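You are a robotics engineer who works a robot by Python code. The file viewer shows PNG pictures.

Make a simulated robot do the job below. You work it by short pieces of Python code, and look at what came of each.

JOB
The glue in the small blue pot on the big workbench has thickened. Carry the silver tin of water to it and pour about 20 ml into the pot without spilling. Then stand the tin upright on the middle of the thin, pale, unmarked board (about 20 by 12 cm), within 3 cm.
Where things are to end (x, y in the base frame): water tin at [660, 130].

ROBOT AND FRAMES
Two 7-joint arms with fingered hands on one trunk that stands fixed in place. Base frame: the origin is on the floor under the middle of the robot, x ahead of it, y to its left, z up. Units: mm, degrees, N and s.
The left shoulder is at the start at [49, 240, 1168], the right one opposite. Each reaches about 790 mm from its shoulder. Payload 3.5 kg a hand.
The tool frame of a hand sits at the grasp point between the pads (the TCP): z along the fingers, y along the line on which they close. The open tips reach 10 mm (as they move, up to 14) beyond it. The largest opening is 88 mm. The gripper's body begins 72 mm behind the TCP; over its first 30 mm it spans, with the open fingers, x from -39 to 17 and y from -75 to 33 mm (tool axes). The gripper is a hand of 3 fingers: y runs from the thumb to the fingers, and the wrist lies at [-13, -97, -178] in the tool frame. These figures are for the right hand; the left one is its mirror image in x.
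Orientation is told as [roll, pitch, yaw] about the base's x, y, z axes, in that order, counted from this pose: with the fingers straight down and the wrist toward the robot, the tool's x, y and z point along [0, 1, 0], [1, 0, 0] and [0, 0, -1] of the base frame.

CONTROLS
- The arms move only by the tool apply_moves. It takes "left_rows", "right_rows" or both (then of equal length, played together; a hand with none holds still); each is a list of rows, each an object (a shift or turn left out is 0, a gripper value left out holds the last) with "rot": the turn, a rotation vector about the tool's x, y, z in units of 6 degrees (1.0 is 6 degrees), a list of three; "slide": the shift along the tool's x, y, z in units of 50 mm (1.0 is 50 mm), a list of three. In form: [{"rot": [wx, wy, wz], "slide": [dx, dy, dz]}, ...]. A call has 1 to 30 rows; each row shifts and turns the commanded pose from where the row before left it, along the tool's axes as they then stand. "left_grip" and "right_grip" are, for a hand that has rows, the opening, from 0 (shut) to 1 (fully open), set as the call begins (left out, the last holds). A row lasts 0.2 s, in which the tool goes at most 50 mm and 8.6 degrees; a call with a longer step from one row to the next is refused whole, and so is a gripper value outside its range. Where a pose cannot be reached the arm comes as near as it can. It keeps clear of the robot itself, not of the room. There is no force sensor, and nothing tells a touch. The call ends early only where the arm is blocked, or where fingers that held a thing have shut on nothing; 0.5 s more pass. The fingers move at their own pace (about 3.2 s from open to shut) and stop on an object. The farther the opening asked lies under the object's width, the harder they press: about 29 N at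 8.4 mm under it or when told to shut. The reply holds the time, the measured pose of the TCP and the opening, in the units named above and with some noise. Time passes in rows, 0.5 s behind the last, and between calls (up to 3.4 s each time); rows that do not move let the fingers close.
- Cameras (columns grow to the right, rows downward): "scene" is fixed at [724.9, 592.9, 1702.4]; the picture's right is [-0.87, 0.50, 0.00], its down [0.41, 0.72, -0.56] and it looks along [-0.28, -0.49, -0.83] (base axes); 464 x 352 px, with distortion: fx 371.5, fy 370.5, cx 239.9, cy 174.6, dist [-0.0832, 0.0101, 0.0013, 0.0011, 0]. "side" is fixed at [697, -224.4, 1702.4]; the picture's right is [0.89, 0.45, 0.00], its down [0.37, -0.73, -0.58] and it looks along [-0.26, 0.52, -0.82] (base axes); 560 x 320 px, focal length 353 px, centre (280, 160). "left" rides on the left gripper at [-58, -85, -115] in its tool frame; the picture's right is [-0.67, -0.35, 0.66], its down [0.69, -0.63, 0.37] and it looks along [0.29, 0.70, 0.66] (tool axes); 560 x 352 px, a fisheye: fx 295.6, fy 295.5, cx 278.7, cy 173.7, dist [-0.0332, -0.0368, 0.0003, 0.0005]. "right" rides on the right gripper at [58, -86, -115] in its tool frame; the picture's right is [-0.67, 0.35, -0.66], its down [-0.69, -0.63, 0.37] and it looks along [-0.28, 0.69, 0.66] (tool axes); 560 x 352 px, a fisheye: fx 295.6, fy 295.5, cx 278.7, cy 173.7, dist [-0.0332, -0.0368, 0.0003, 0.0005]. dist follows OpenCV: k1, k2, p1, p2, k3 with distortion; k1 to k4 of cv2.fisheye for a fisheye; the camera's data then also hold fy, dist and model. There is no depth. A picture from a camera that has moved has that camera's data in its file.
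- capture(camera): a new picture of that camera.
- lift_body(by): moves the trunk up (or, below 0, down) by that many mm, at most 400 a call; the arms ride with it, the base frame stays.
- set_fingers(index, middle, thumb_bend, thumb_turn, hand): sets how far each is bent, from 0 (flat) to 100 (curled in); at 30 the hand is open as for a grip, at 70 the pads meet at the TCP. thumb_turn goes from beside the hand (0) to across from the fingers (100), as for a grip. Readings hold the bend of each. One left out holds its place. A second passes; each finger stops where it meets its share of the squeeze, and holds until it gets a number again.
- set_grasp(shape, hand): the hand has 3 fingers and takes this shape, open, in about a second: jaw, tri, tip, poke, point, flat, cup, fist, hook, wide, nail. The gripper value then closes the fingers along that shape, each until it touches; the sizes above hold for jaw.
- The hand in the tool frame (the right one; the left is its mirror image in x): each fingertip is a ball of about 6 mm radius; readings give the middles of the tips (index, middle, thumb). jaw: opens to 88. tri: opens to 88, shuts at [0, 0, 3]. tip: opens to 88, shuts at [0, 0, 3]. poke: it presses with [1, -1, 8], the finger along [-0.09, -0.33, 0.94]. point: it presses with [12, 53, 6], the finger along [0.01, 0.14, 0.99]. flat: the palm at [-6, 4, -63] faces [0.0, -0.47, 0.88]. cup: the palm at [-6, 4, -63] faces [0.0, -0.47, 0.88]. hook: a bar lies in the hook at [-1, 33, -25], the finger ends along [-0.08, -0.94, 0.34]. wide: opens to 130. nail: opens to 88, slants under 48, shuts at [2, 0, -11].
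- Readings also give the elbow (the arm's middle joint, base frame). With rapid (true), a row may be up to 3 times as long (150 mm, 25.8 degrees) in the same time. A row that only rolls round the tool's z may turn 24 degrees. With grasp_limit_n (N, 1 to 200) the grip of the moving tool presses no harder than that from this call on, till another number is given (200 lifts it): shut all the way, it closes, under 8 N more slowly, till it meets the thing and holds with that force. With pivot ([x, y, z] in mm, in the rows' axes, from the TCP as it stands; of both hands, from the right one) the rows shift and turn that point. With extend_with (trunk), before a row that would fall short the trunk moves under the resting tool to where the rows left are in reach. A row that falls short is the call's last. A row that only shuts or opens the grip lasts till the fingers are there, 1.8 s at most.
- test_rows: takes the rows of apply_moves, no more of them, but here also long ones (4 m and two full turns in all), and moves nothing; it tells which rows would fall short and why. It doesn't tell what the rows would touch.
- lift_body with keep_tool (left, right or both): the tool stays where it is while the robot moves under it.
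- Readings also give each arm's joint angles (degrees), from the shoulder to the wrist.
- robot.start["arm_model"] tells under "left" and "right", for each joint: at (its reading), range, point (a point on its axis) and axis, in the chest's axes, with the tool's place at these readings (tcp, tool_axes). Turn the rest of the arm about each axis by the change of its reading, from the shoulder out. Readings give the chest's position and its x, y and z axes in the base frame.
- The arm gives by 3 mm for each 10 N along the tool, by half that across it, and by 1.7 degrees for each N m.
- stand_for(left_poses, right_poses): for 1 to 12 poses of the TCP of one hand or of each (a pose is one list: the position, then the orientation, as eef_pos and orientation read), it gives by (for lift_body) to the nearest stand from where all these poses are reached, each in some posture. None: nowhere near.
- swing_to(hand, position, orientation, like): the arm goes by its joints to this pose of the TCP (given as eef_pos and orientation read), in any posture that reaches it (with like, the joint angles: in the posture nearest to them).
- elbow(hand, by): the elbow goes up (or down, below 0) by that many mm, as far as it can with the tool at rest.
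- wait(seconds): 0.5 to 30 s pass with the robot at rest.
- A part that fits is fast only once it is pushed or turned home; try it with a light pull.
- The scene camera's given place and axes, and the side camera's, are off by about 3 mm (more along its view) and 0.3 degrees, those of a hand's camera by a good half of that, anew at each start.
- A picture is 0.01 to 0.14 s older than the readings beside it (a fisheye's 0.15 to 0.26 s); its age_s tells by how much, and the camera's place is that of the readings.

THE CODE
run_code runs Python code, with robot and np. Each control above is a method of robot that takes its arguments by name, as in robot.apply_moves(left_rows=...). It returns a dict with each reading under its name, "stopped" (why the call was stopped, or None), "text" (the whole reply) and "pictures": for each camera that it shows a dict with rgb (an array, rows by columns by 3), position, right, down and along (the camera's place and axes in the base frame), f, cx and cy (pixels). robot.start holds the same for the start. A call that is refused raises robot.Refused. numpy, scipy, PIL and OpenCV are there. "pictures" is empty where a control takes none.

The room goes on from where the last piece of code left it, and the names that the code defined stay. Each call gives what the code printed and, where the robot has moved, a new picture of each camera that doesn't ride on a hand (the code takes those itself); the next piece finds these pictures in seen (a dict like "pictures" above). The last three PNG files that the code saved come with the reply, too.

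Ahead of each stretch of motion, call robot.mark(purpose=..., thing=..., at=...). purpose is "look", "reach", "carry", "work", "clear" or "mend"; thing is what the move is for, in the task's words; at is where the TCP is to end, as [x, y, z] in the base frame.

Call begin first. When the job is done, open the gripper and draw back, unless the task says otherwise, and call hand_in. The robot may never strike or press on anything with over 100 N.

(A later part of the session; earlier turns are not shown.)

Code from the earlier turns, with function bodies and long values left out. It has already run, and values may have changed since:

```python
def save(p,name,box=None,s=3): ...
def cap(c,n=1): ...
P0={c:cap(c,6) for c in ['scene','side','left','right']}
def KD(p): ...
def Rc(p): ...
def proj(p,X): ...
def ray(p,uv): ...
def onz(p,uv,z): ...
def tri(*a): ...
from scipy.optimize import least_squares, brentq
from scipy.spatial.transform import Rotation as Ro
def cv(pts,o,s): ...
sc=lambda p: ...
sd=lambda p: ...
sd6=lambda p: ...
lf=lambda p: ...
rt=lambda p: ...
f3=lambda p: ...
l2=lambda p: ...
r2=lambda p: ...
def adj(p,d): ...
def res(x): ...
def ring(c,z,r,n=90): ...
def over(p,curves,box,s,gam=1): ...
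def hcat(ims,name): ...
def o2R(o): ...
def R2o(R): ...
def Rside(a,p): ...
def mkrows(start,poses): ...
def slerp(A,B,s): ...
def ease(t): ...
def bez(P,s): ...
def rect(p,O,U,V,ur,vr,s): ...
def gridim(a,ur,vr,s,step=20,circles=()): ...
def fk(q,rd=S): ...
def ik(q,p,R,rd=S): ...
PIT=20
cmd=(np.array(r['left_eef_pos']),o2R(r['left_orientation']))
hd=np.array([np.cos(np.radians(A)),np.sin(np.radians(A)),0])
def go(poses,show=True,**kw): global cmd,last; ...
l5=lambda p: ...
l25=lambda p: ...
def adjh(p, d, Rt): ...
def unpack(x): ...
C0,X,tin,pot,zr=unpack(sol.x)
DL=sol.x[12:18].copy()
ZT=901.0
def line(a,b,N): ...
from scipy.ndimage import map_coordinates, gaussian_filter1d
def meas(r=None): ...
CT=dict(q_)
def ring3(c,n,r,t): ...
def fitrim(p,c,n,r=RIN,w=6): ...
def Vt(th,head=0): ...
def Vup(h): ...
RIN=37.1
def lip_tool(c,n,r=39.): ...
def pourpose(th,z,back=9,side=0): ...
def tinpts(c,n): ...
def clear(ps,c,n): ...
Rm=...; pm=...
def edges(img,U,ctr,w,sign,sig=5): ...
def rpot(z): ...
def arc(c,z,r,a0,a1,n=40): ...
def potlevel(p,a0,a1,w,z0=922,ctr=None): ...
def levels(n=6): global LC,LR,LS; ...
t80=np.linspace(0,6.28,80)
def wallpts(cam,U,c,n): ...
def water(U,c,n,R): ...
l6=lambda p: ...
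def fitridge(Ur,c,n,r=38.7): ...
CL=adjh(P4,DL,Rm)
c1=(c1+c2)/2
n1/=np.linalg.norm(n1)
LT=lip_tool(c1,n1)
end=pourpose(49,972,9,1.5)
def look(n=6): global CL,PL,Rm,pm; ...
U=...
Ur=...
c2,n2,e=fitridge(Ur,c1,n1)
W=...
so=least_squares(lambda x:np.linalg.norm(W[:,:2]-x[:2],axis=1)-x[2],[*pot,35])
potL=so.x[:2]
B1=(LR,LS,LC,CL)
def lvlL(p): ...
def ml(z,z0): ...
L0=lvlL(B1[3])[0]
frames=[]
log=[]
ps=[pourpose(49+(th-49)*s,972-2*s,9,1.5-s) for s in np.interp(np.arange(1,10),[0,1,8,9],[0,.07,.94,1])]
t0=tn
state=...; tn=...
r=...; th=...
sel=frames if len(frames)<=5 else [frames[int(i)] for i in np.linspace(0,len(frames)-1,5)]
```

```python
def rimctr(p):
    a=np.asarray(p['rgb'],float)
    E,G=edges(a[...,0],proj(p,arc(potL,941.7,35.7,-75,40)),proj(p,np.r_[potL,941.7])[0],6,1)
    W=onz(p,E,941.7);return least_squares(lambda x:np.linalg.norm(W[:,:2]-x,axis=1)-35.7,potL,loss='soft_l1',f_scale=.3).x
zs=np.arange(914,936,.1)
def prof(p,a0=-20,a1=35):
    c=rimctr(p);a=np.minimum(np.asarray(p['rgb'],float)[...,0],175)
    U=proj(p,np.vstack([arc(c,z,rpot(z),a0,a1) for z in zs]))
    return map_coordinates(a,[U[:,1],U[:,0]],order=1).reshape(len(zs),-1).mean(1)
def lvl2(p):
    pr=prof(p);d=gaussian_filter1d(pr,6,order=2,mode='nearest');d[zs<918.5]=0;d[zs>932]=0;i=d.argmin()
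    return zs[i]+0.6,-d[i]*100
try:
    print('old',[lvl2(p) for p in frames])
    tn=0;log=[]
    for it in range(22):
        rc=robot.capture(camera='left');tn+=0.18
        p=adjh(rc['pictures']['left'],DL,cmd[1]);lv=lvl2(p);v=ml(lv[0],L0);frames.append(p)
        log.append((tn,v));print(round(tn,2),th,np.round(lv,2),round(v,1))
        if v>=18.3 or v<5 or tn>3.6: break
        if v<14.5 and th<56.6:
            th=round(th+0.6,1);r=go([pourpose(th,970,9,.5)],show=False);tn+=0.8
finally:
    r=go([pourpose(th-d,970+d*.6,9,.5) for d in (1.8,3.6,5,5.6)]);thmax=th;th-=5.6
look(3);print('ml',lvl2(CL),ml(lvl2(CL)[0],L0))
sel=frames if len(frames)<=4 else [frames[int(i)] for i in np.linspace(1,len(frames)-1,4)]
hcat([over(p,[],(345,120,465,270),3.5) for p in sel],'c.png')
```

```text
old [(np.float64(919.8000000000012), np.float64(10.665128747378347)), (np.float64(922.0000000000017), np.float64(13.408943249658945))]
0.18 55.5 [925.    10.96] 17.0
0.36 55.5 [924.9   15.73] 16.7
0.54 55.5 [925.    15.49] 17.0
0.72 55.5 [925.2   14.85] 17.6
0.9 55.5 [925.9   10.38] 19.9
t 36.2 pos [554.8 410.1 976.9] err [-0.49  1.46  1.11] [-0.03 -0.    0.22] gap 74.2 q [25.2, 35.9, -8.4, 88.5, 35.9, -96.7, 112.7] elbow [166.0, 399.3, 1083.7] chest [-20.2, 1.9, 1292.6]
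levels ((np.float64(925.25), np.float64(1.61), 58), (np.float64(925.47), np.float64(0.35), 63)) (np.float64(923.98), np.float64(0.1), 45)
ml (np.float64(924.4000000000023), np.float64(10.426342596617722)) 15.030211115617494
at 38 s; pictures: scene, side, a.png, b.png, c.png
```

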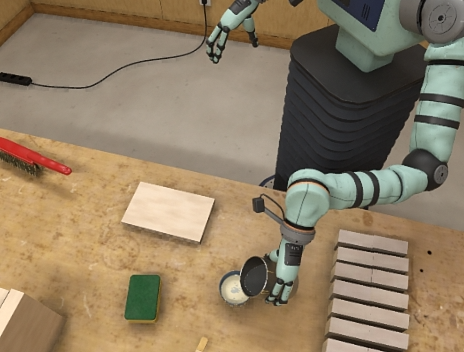

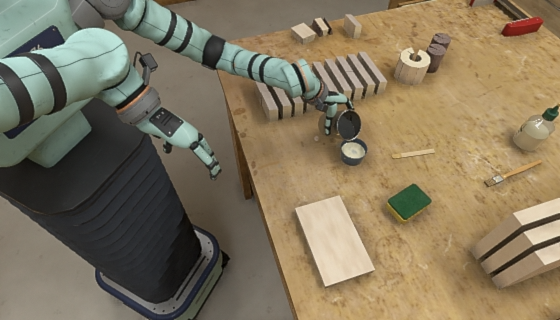

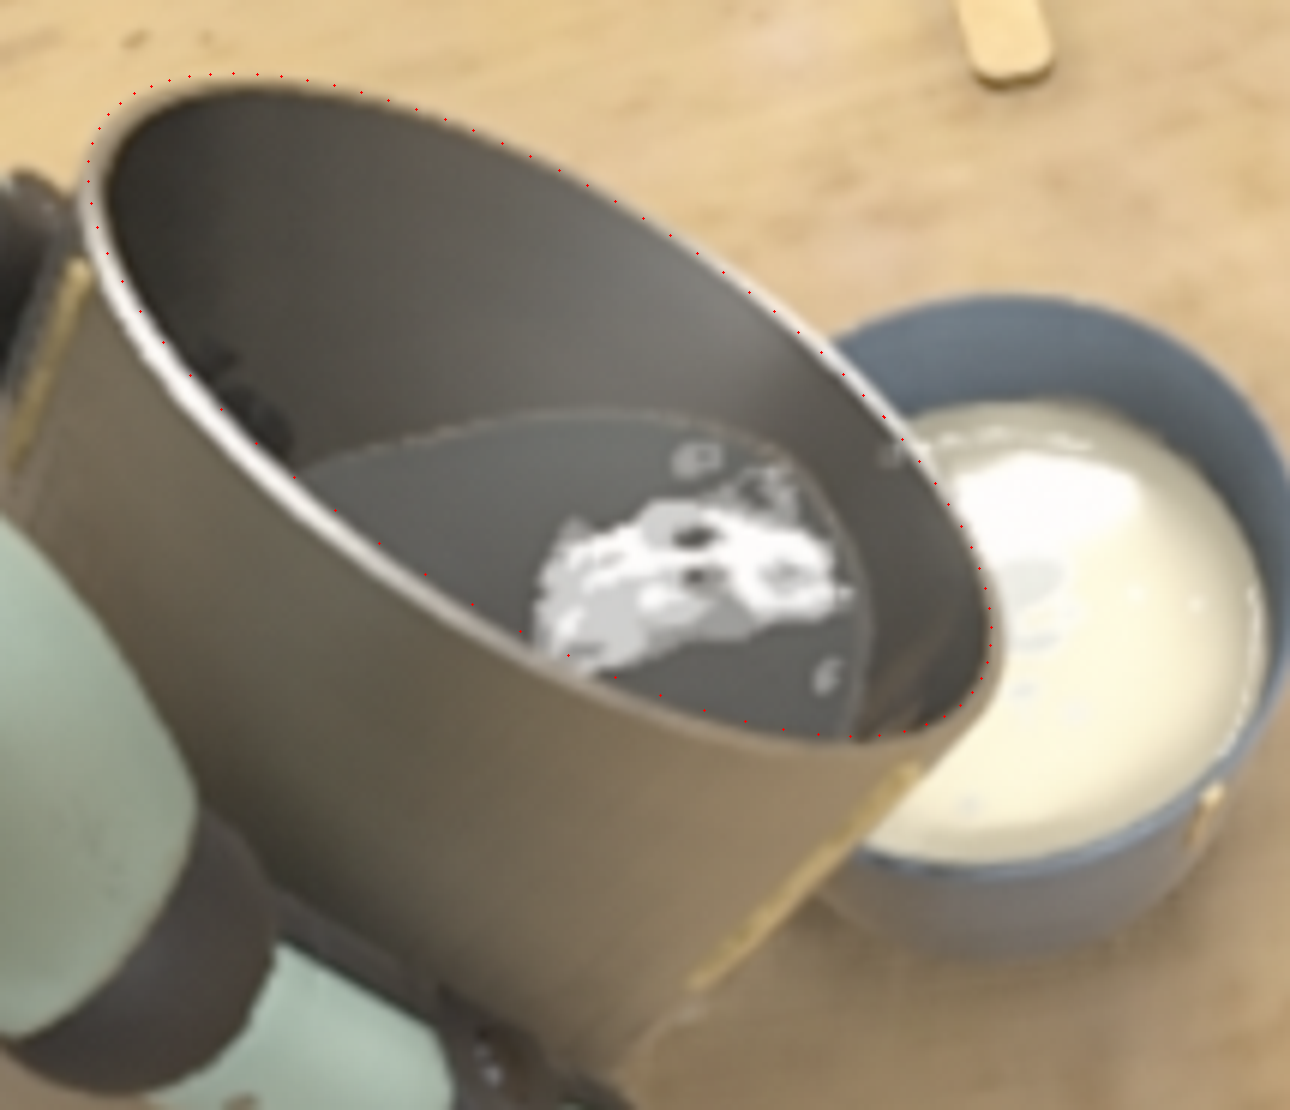

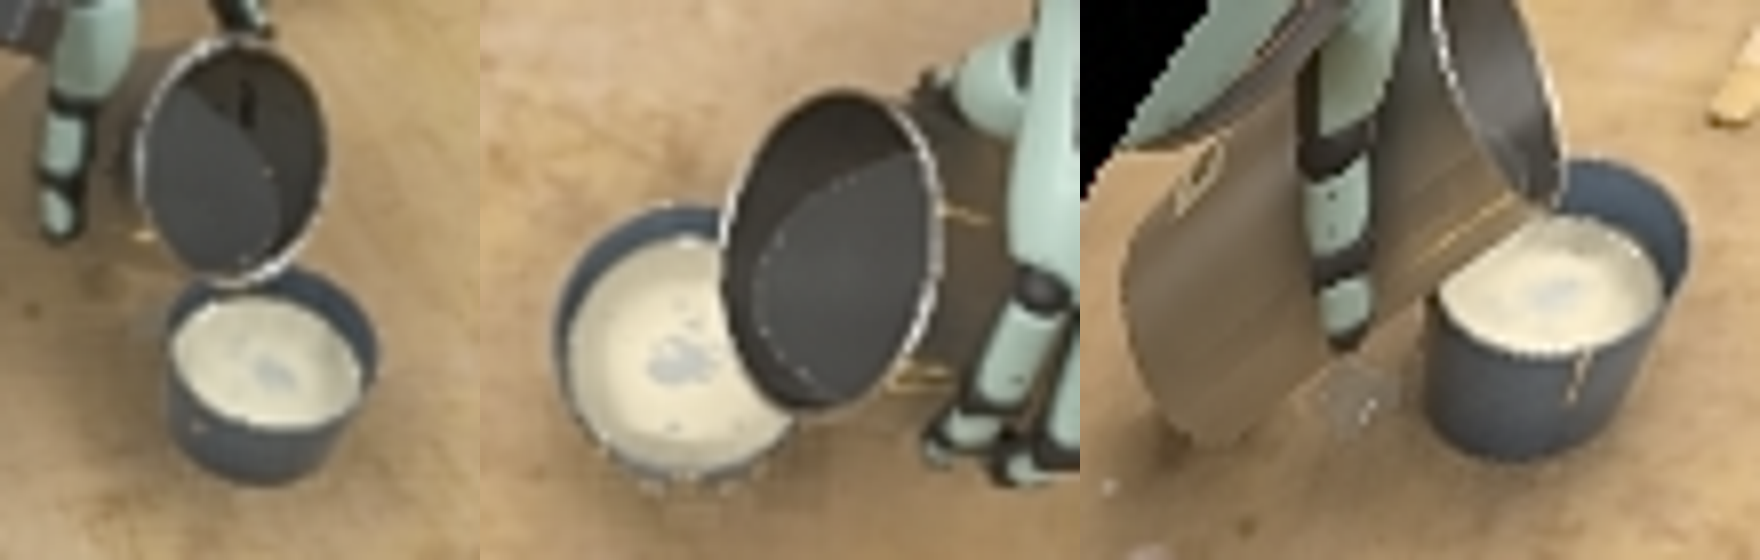

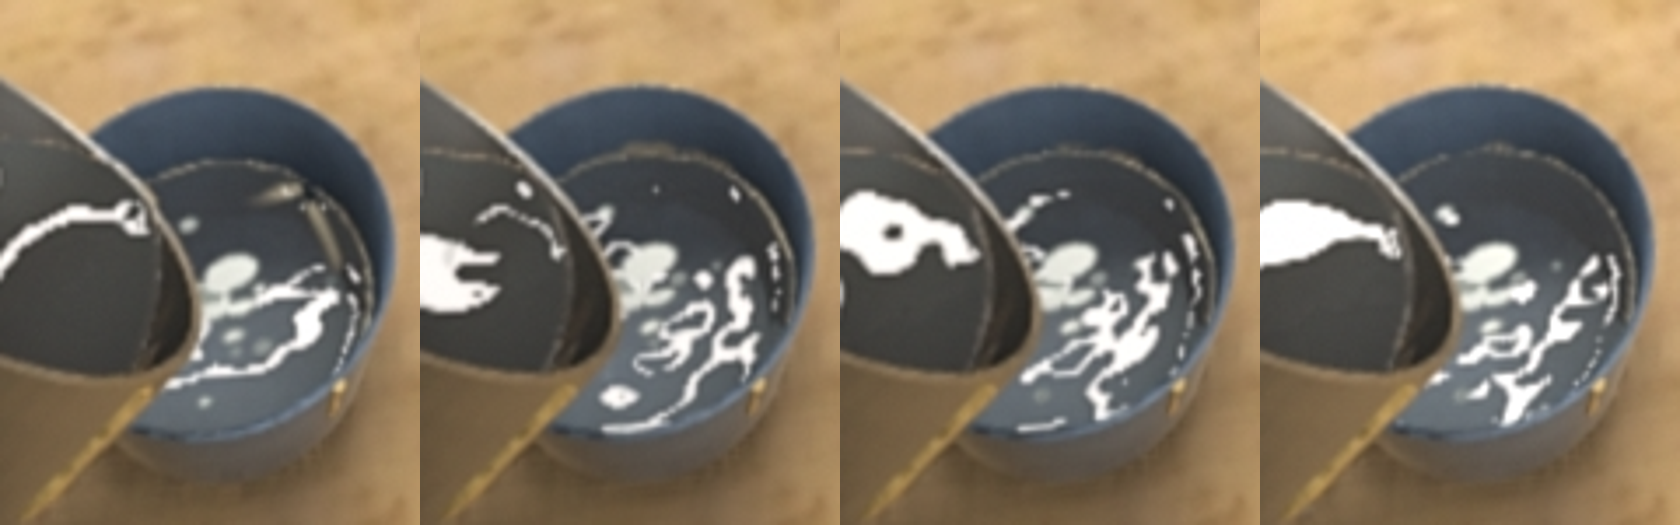

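```python
look(4)
print('left',lvlL(CL),lvlL(B1[3]))
for nm,p,q,ar in (('right',LR,B1[0],(-10,35)),('right',LR,B1[0],(10,45)),('side',LS,B1[1],(40,110)),('side',LS,B1[1],(50,90))):
    a=potlevel(p,*ar,2.2,925);b=potlevel(q,*ar,2.2,919.5);print(nm,a,b,round(a[0]-b[0],2),round(ml(a[0],b[0]),1))
for ar in ((-60,-30),(-30,0),(0,20),(20,40)):
    o=[]
    for p,z in ((CL,925),(B1[3],919.5)):
        o.append(potlevel(dict(p,rgb=np.minimum(p['rgb'],200)),*ar,3,z,rimctr(p))[0])
    print(ar,o,round(o[0]-o[1],2),round(ml(*o),1))
O=np.r_[pot,ZT];ur=(-110,30);vr=(-60,80)
hcat([gridim(rect(p,O,np.array([1.,0,0]),np.array([0,-1.,0]),ur,vr,4),ur,vr,4,20) for p in (B1[0],LR,LS)],'c.png')
```

```text
levels ((np.float64(925.18), np.float64(1.84), 56), (np.float64(925.47), np.float64(0.35), 62)) (np.float64(924.25), np.float64(0.09), 46)
left (np.float64(925.4), np.float64(0.16), 36) (np.float64(919.67), np.float64(0.14), 36)
right (np.float64(925.26), np.float64(0.25), 63) (np.float64(919.56), np.float64(0.3), 58) 5.7 18.2
right (np.float64(925.27), np.float64(0.39), 59) (np.float64(919.37), np.float64(0.32), 55) 5.9 18.8
side (np.float64(925.47), np.float64(0.36), 63) (np.float64(920.16), np.float64(0.37), 56) 5.31 17.0
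side (np.float64(925.48), np.float64(0.29), 61) (np.float64(920.17), np.float64(0.35), 55) 5.31 17.0
(-60, -30) [np.float64(925.79), np.float64(920.22)] 5.57 17.8
(-30, 0) [np.float64(925.35), np.float64(919.64)] 5.71 18.2
(0, 20) [np.float64(925.21), np.float64(919.37)] 5.84 18.6
(20, 40) [np.float64(924.95), np.float64(919.33)] 5.62 17.9
at 38 s; pictures: a.png, b.png, c.png
```

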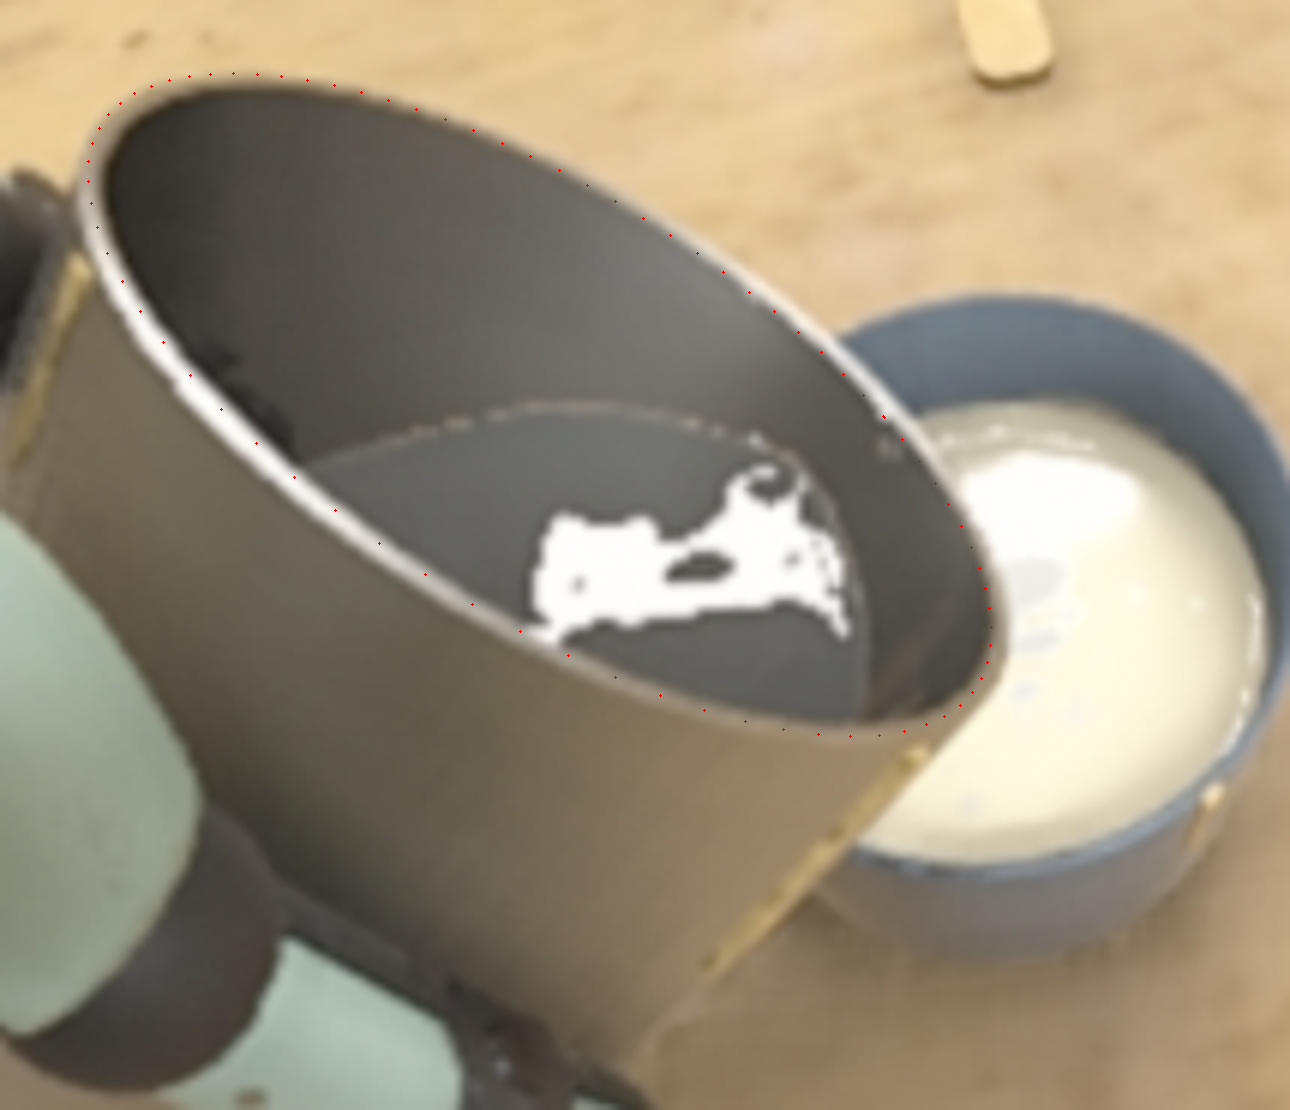

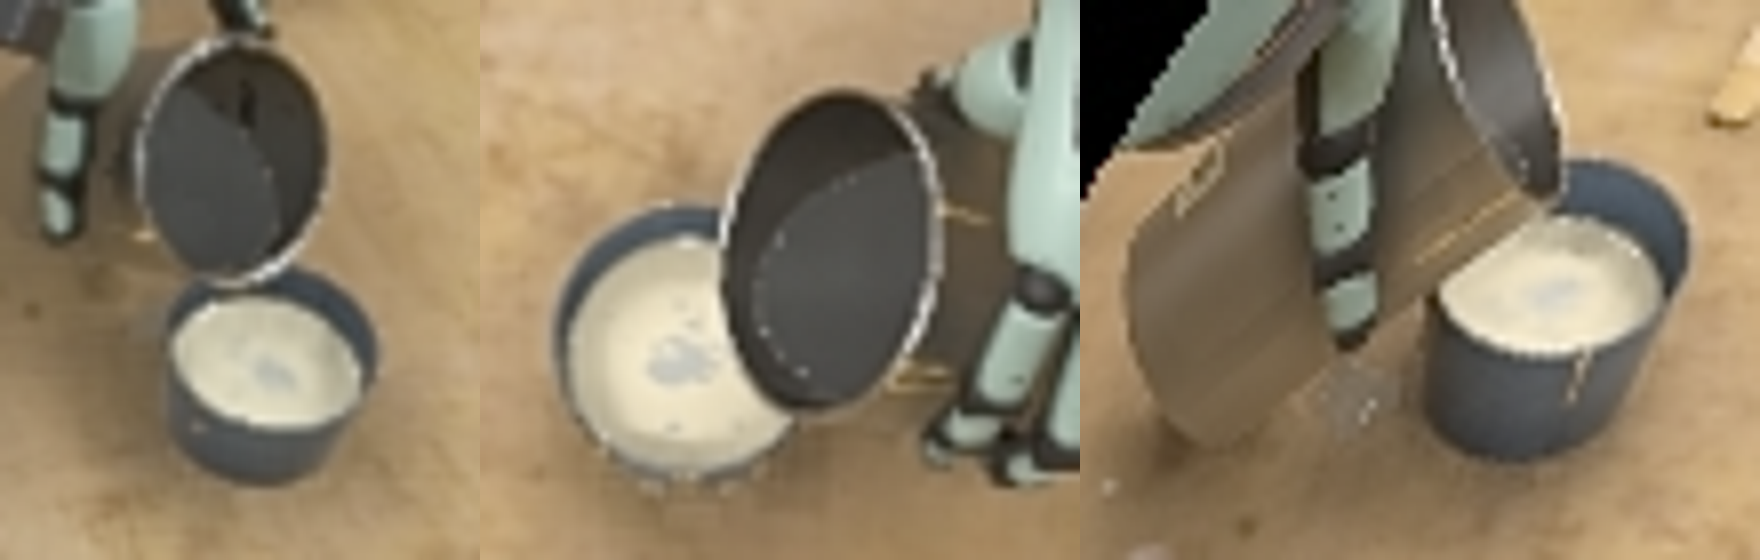

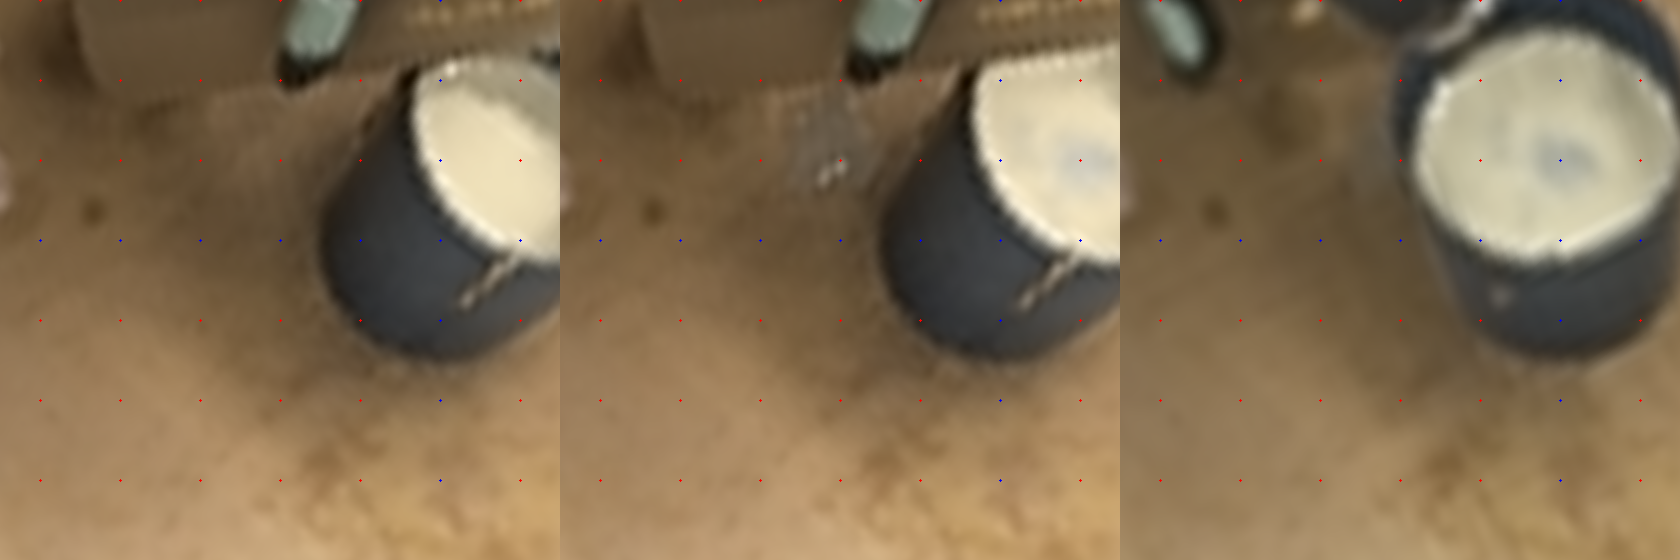

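```python
Ur=l6([(90,188),(103,133),(147,94),(215,81),(310,88),(430,118),(560,173),(685,245),(795,327),(885,412),(950,497),(987,582),(995,650),(965,705),(895,729),(800,728),(700,705),(620,676),(520,628),(400,557),(290,476),(200,388),(138,314),(101,248)])
c2,n2,e=fitridge(Ur,c1,n1);print(c2,n2*100,e)
water(l6([(325,461),(400,437),(460,421),(540,405),(620,408),(695,424),(755,440),(800,465),(835,520),(860,590),(868,650),(863,705)]),c2,n2,Rm)
c1,n1=c2,n2
def upright(a,n):
    R=Rside(a,PIT);w=R@n;ax=np.cross(w,[0,0,1]);return Ro.from_rotvec(ax/np.linalg.norm(ax)*np.arccos(w[2])).as_matrix()@R
ZB=917.25;goal=np.array([659,129.])
Rp=upright(-28,n1);pp=np.r_[goal,ZB+93.7]-Rp@c1;print(pp)
end=(pp+[0,0,14],Rp);N=24
ps=[(bez([cmd[0],cmd[0]+[-8,4,55],cmd[0]+[0,-30,55],end[0]+[-10,25,45],end[0]],ease(t)),slerp(cmd[1],end[1],ease(min(t/.5,1)))) for t in np.arange(1,N+1)/N]
cl=clear(ps,c1,n1);print(cl)
t=robot.test_rows(left_rows=mkrows(cmd,ps+[(pp,Rp)]))['text'];print(t)
if t.startswith('every') and cl[0].min()>6:
    robot.mark(purpose='carry',thing='silver tin of water, to the middle of the pale board',at=pp.round().tolist())
    r=go(ps)
    P5=cap('left',2);pm,Rm=meas()
    c2,n2,e,cam=fitrim(P5,c1,n1,RIN);print(c2,n2*100,e,'rim',pm+Rm@c2,'lean',np.degrees((Rm@n2)[:2]),'bottom',pm+Rm@(c2-93.7*n2))
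    over(cam,[(ring3(c2,n2,RIN,t80),'red'),((X[4:]-pm)@Rm,'blue')],(0,0,560,352),2.5).save('a.png')
    save(cap('right',2),'b.png',(0,0,260,190),5)
```

```text
[-37.69  -0.58 -15.58] [-94.27   1.61 -33.32] 0.19686561766800156
tilt 50.43541688067926 head [-3.82 -4.37 -4.58 -4.62 -5.28 -5.79 -5.5  -5.3  -5.78 -5.64 -4.89 -4.  ] V 144.39637699912805 onset 55.19394976981336 -20 58.27128599835536
[661.46 129.09 970.24]
[[  9.4  12.   15.4  18.3  19.5  17.7  12.5  13.1  19.3  24.4  27.8  29.1
   35.9  54.3  77.9 102.4 125.3 144.9 160.4 171.5 178.6 182.5 184.4 184.9]
 [ 16.8  19.   22.7  27.6  33.5  40.1  47.1  54.   60.3  65.3  68.8  70.1
   69.6  68.1  65.5  61.9  57.5  52.6  47.4  42.2  37.5  33.7  31.2  30.2]]
every row is in reach
left fingertips at the last pose, as now bent (base frame): [[684.0, 161.0, 975.0], [680.0, 164.0, 962.0], [642.0, 89.0, 970.0]]
t 43.2 pos [661.4 130.1 985. ] err [-0.06  1.01  0.76] [ 0.17 -0.17  0.14] gap 81.3 q [30.7, 2.2, -15.4, 67.3, -37.7, -43.3, 151.9] elbow [193.1, 228.2, 1042.7] chest [-21.3, -0.3, 1294.3]
[-37.79  -1.8  -15.29] [-95.26   0.68 -30.43] 0.1521055703017661 rim [ 658.5   128.8  1025.69] lean [ 1.11 -1.29] bottom [656.69 130.9  932.03]
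at 43 s; pictures: scene, side, a.png, b.png
```

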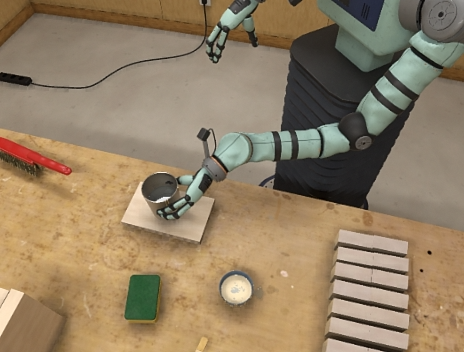

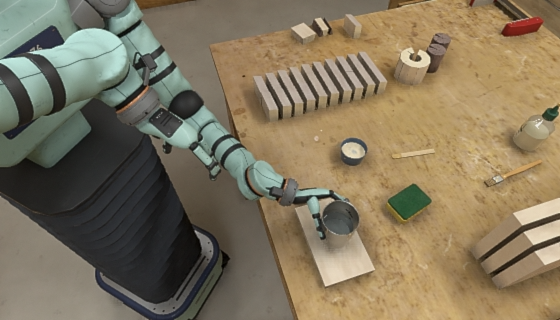

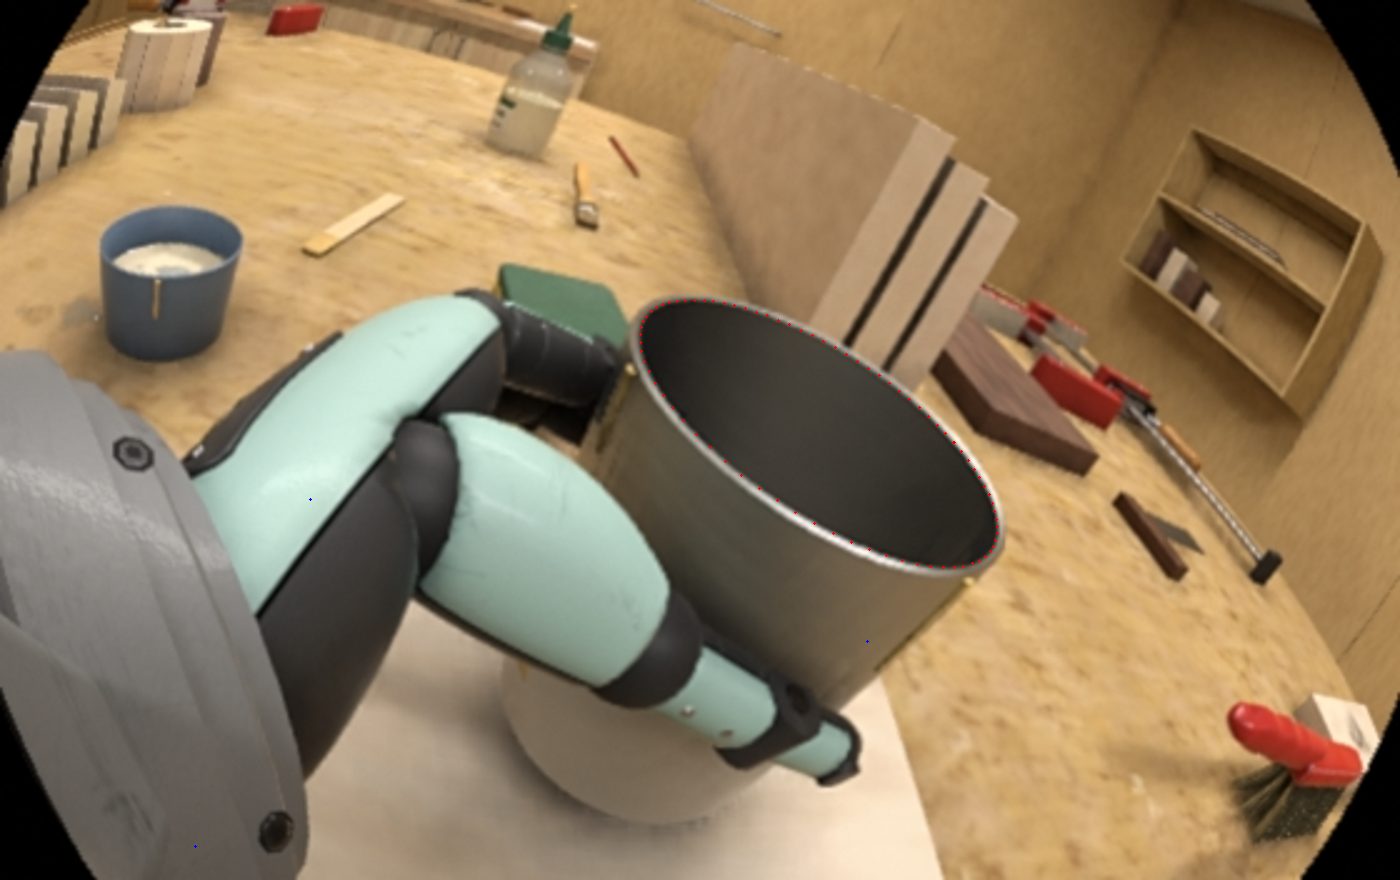

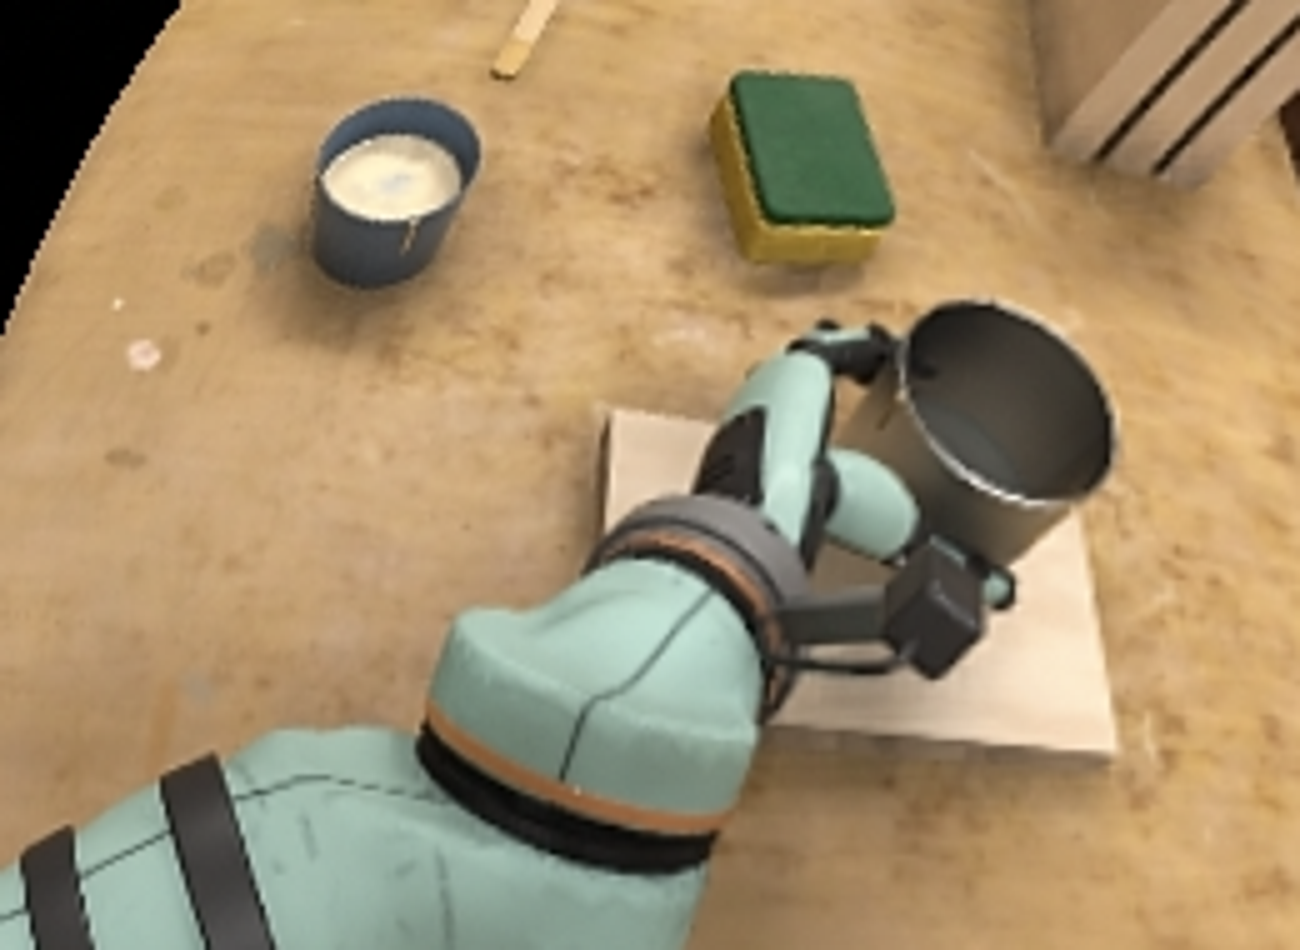

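```python
c1,n1=c2,n2
Rp=upright(-28,n1);pp=np.r_[goal,ZB+93.7]-Rp@c1-[0,0.5,1.6];print(pp)
t=robot.test_rows(left_rows=mkrows(cmd,[(pp,Rp),(pp-80*Rp[:,2],Rp)]))['text'];print(t)
r=go(line(cmd,(pp,Rp),6))
P5=cap('left',1);pm,Rm=meas()
c2,n2,e,cam=fitrim(P5,c1,n1,RIN);bot=pm+Rm@(c2-93.7*n2);print(c2,n2*100,e,'lean',np.degrees((Rm@n2)[:2]),'bottom',bot)
if bot[2]<ZB+1.5:
    back=pp-95*Rp[:,2]+[0,0,25]
    robot.mark(purpose='clear',thing='silver tin of water',at=back.round().tolist())
    r=go([cmd],left_grip=0.85)
    P5=cap('left',1);pm,Rm=meas()
    c2,n2,e,cam=fitrim(P5,c1,n1,RIN);print(e,'lean',np.degrees((Rm@n2)[:2]),'bottom',pm+Rm@(c2-93.7*n2),r['left_fingertips'])
save(P5,'a.png',None,2)
```

```text
[662.68 128.9  968.71]
every row is in reach
left fingertips at the last pose, as now bent (base frame): [[618.0, 198.0, 997.0], [614.0, 199.0, 985.0], [576.0, 125.0, 992.0]]
t 44.5 pos [662.1 129.8 971.5] err [-0.58  0.9   2.79] [0.16 0.08 0.17] gap 74.2 q [30.9, 1.8, -15.3, 63.4, -44.2, -39.8, 158.2] elbow [192.6, 225.8, 1045.4] chest [-20.2, -0.2, 1293.8]
[-37.89  -2.38 -15.7 ] [-95.18   1.43 -30.64] 0.15503389798329129 lean [0.11 0.3 ] bottom [657.67 128.49 918.66]
t 46.2 pos [661.  129.1 969.6] err [-1.68  0.2   0.89] [ 0.32 -0.02  0.01] gap 109.9 q [30.9, 1.8, -15.2, 63.1, -44.5, -39.6, 158.5] elbow [192.6, 225.8, 1045.4] chest [-20.0, -0.3, 1293.7]
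0.1557487476107881 lean [0.19 0.21] bottom [657.04 128.28 918.83] [[-4.9, 61.0, -4.8], [9.4, 61.1, -2.5], [1.0, -63.0, -4.9]]
at 46 s; pictures: scene, side, a.png
```

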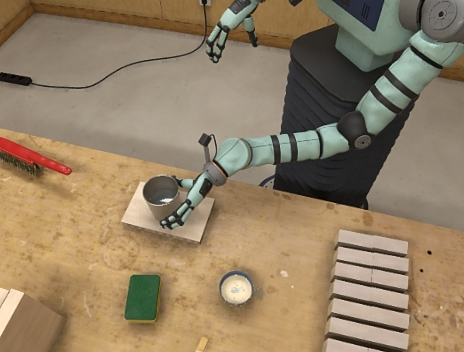

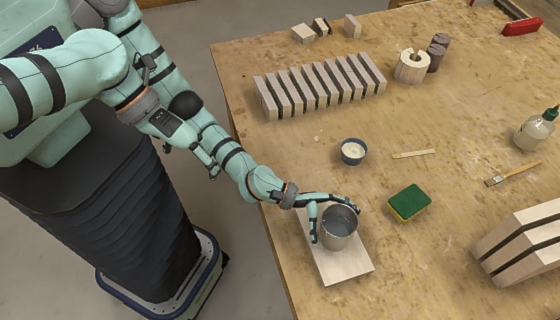

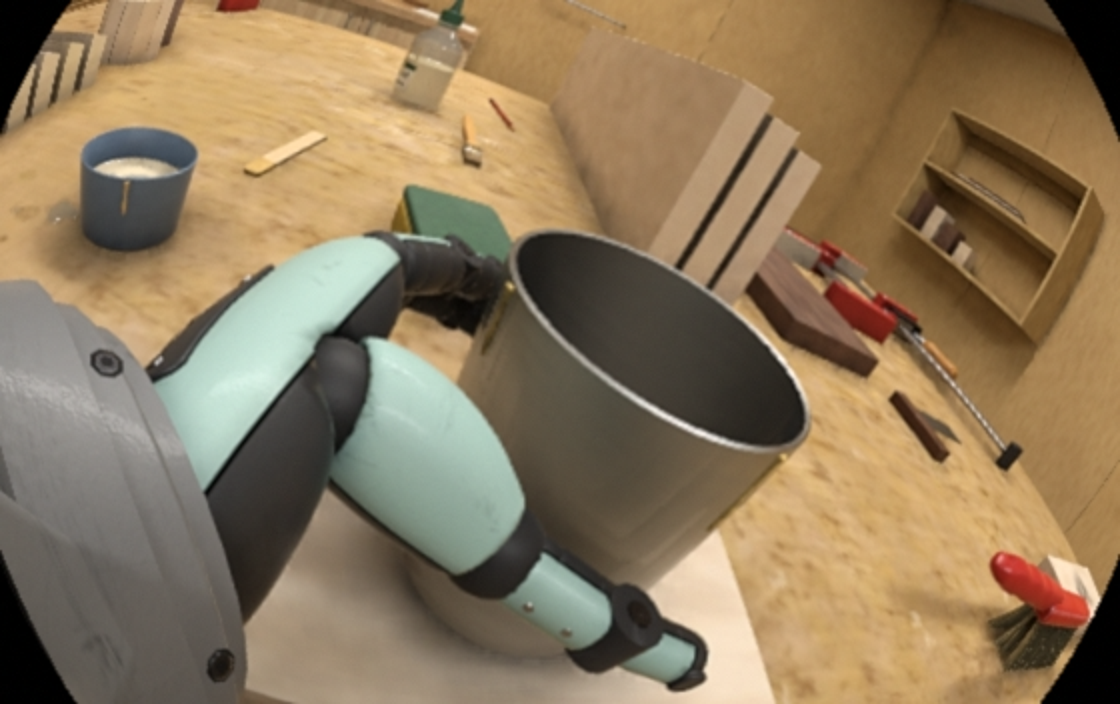

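```python
N=9
ps=[(bez([cmd[0],cmd[0]-65*Rp[:,2],back],ease(t)),Rp) for t in np.arange(1,N+1)/N]
t=robot.test_rows(left_rows=mkrows(cmd,ps))['text'];print(t)
if t.startswith('every'): r=go(ps)
print(levels(3))
cur=[(ring([660,130],ZB+93.7,39,40),'red'),(ring(pot,941.7,35.3,40),'red'),(X[4:],'blue')]
hcat([over(LC,cur,(100,150,320,335),3.5),over(LS,cur,(260,115,450,300),3.5)],'a.png')
hcat([over(P0['side'],[],(200,0,560,320),2),over(LS,[],(200,0,560,320),2)],'b.png')
```

```text
every row is in reach
left fingertips at the last pose, as now bent (base frame): [[608.0, 227.0, 1030.0], [606.0, 228.0, 1016.0], [549.0, 119.0, 1024.0]]
t 48.3 pos [ 582.2  171.3 1024.1] err [-0.48  0.1   1.49] [ 0.13  0.09 -0.05] gap 109.9 q [15.1, 7.6, -16.1, 97.2, -22.1, -52.2, 139.2] elbow [120.9, 266.9, 1010.6] chest [-20.5, 0.0, 1293.4]
((np.float64(925.28), np.float64(0.27), 71), (np.float64(925.34), np.float64(0.38), 66))
at 48 s; pictures: scene, side, a.png, b.png
```

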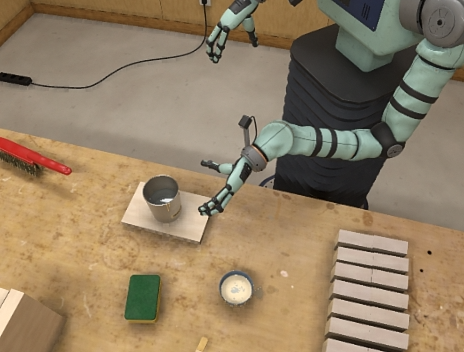

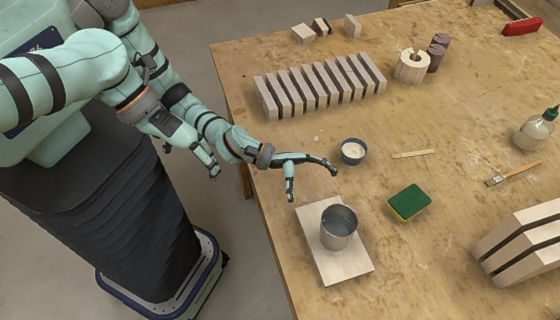

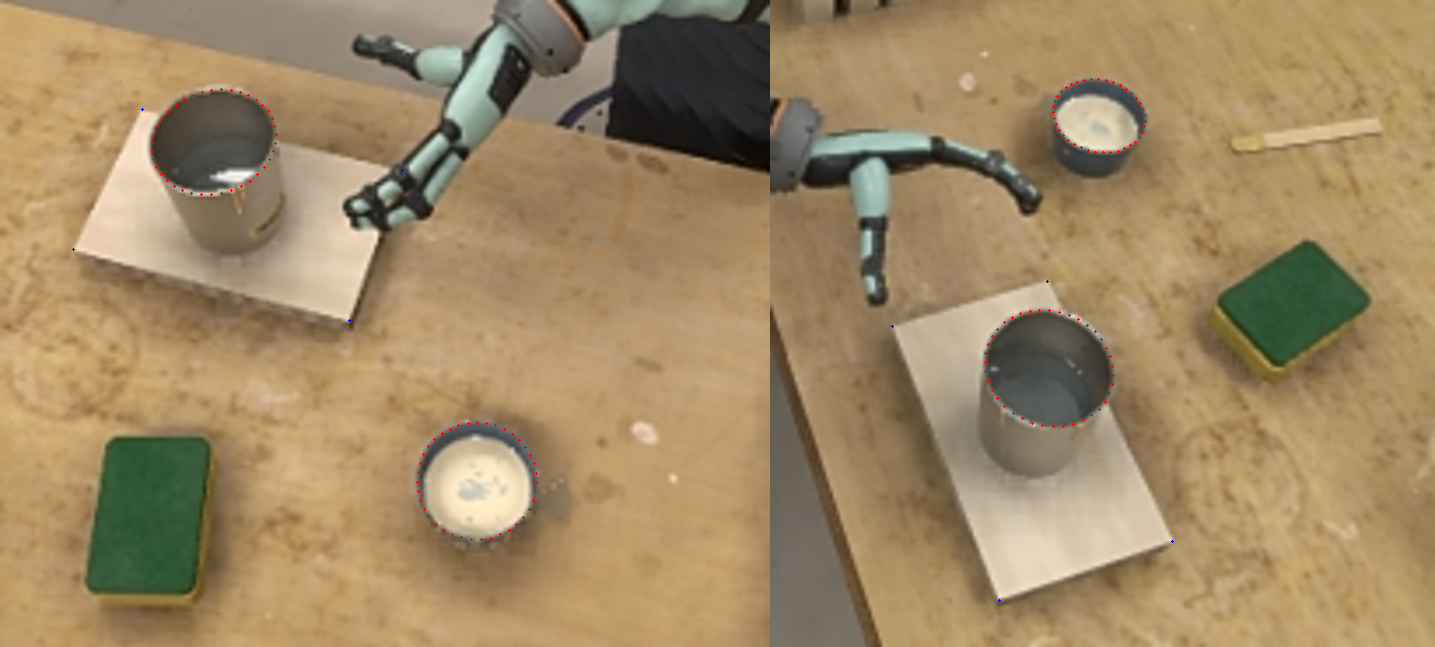

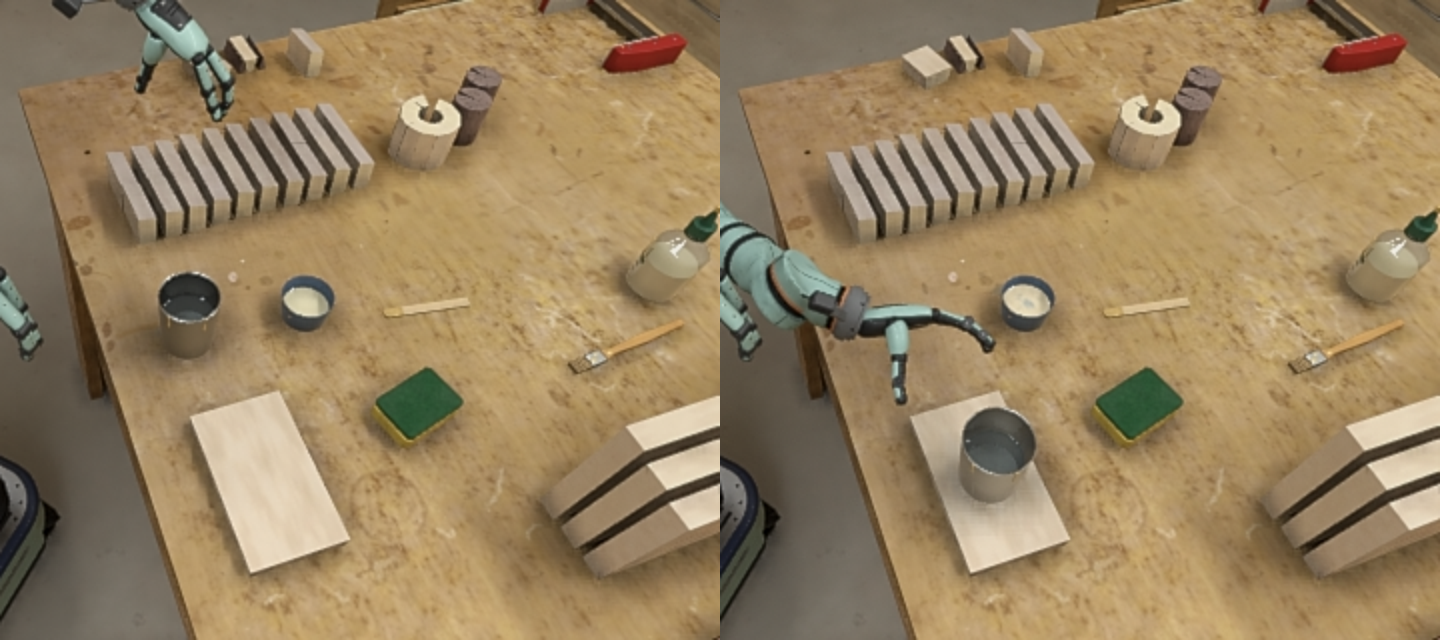

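Request:
hand_in()

```text
Handed in.
```

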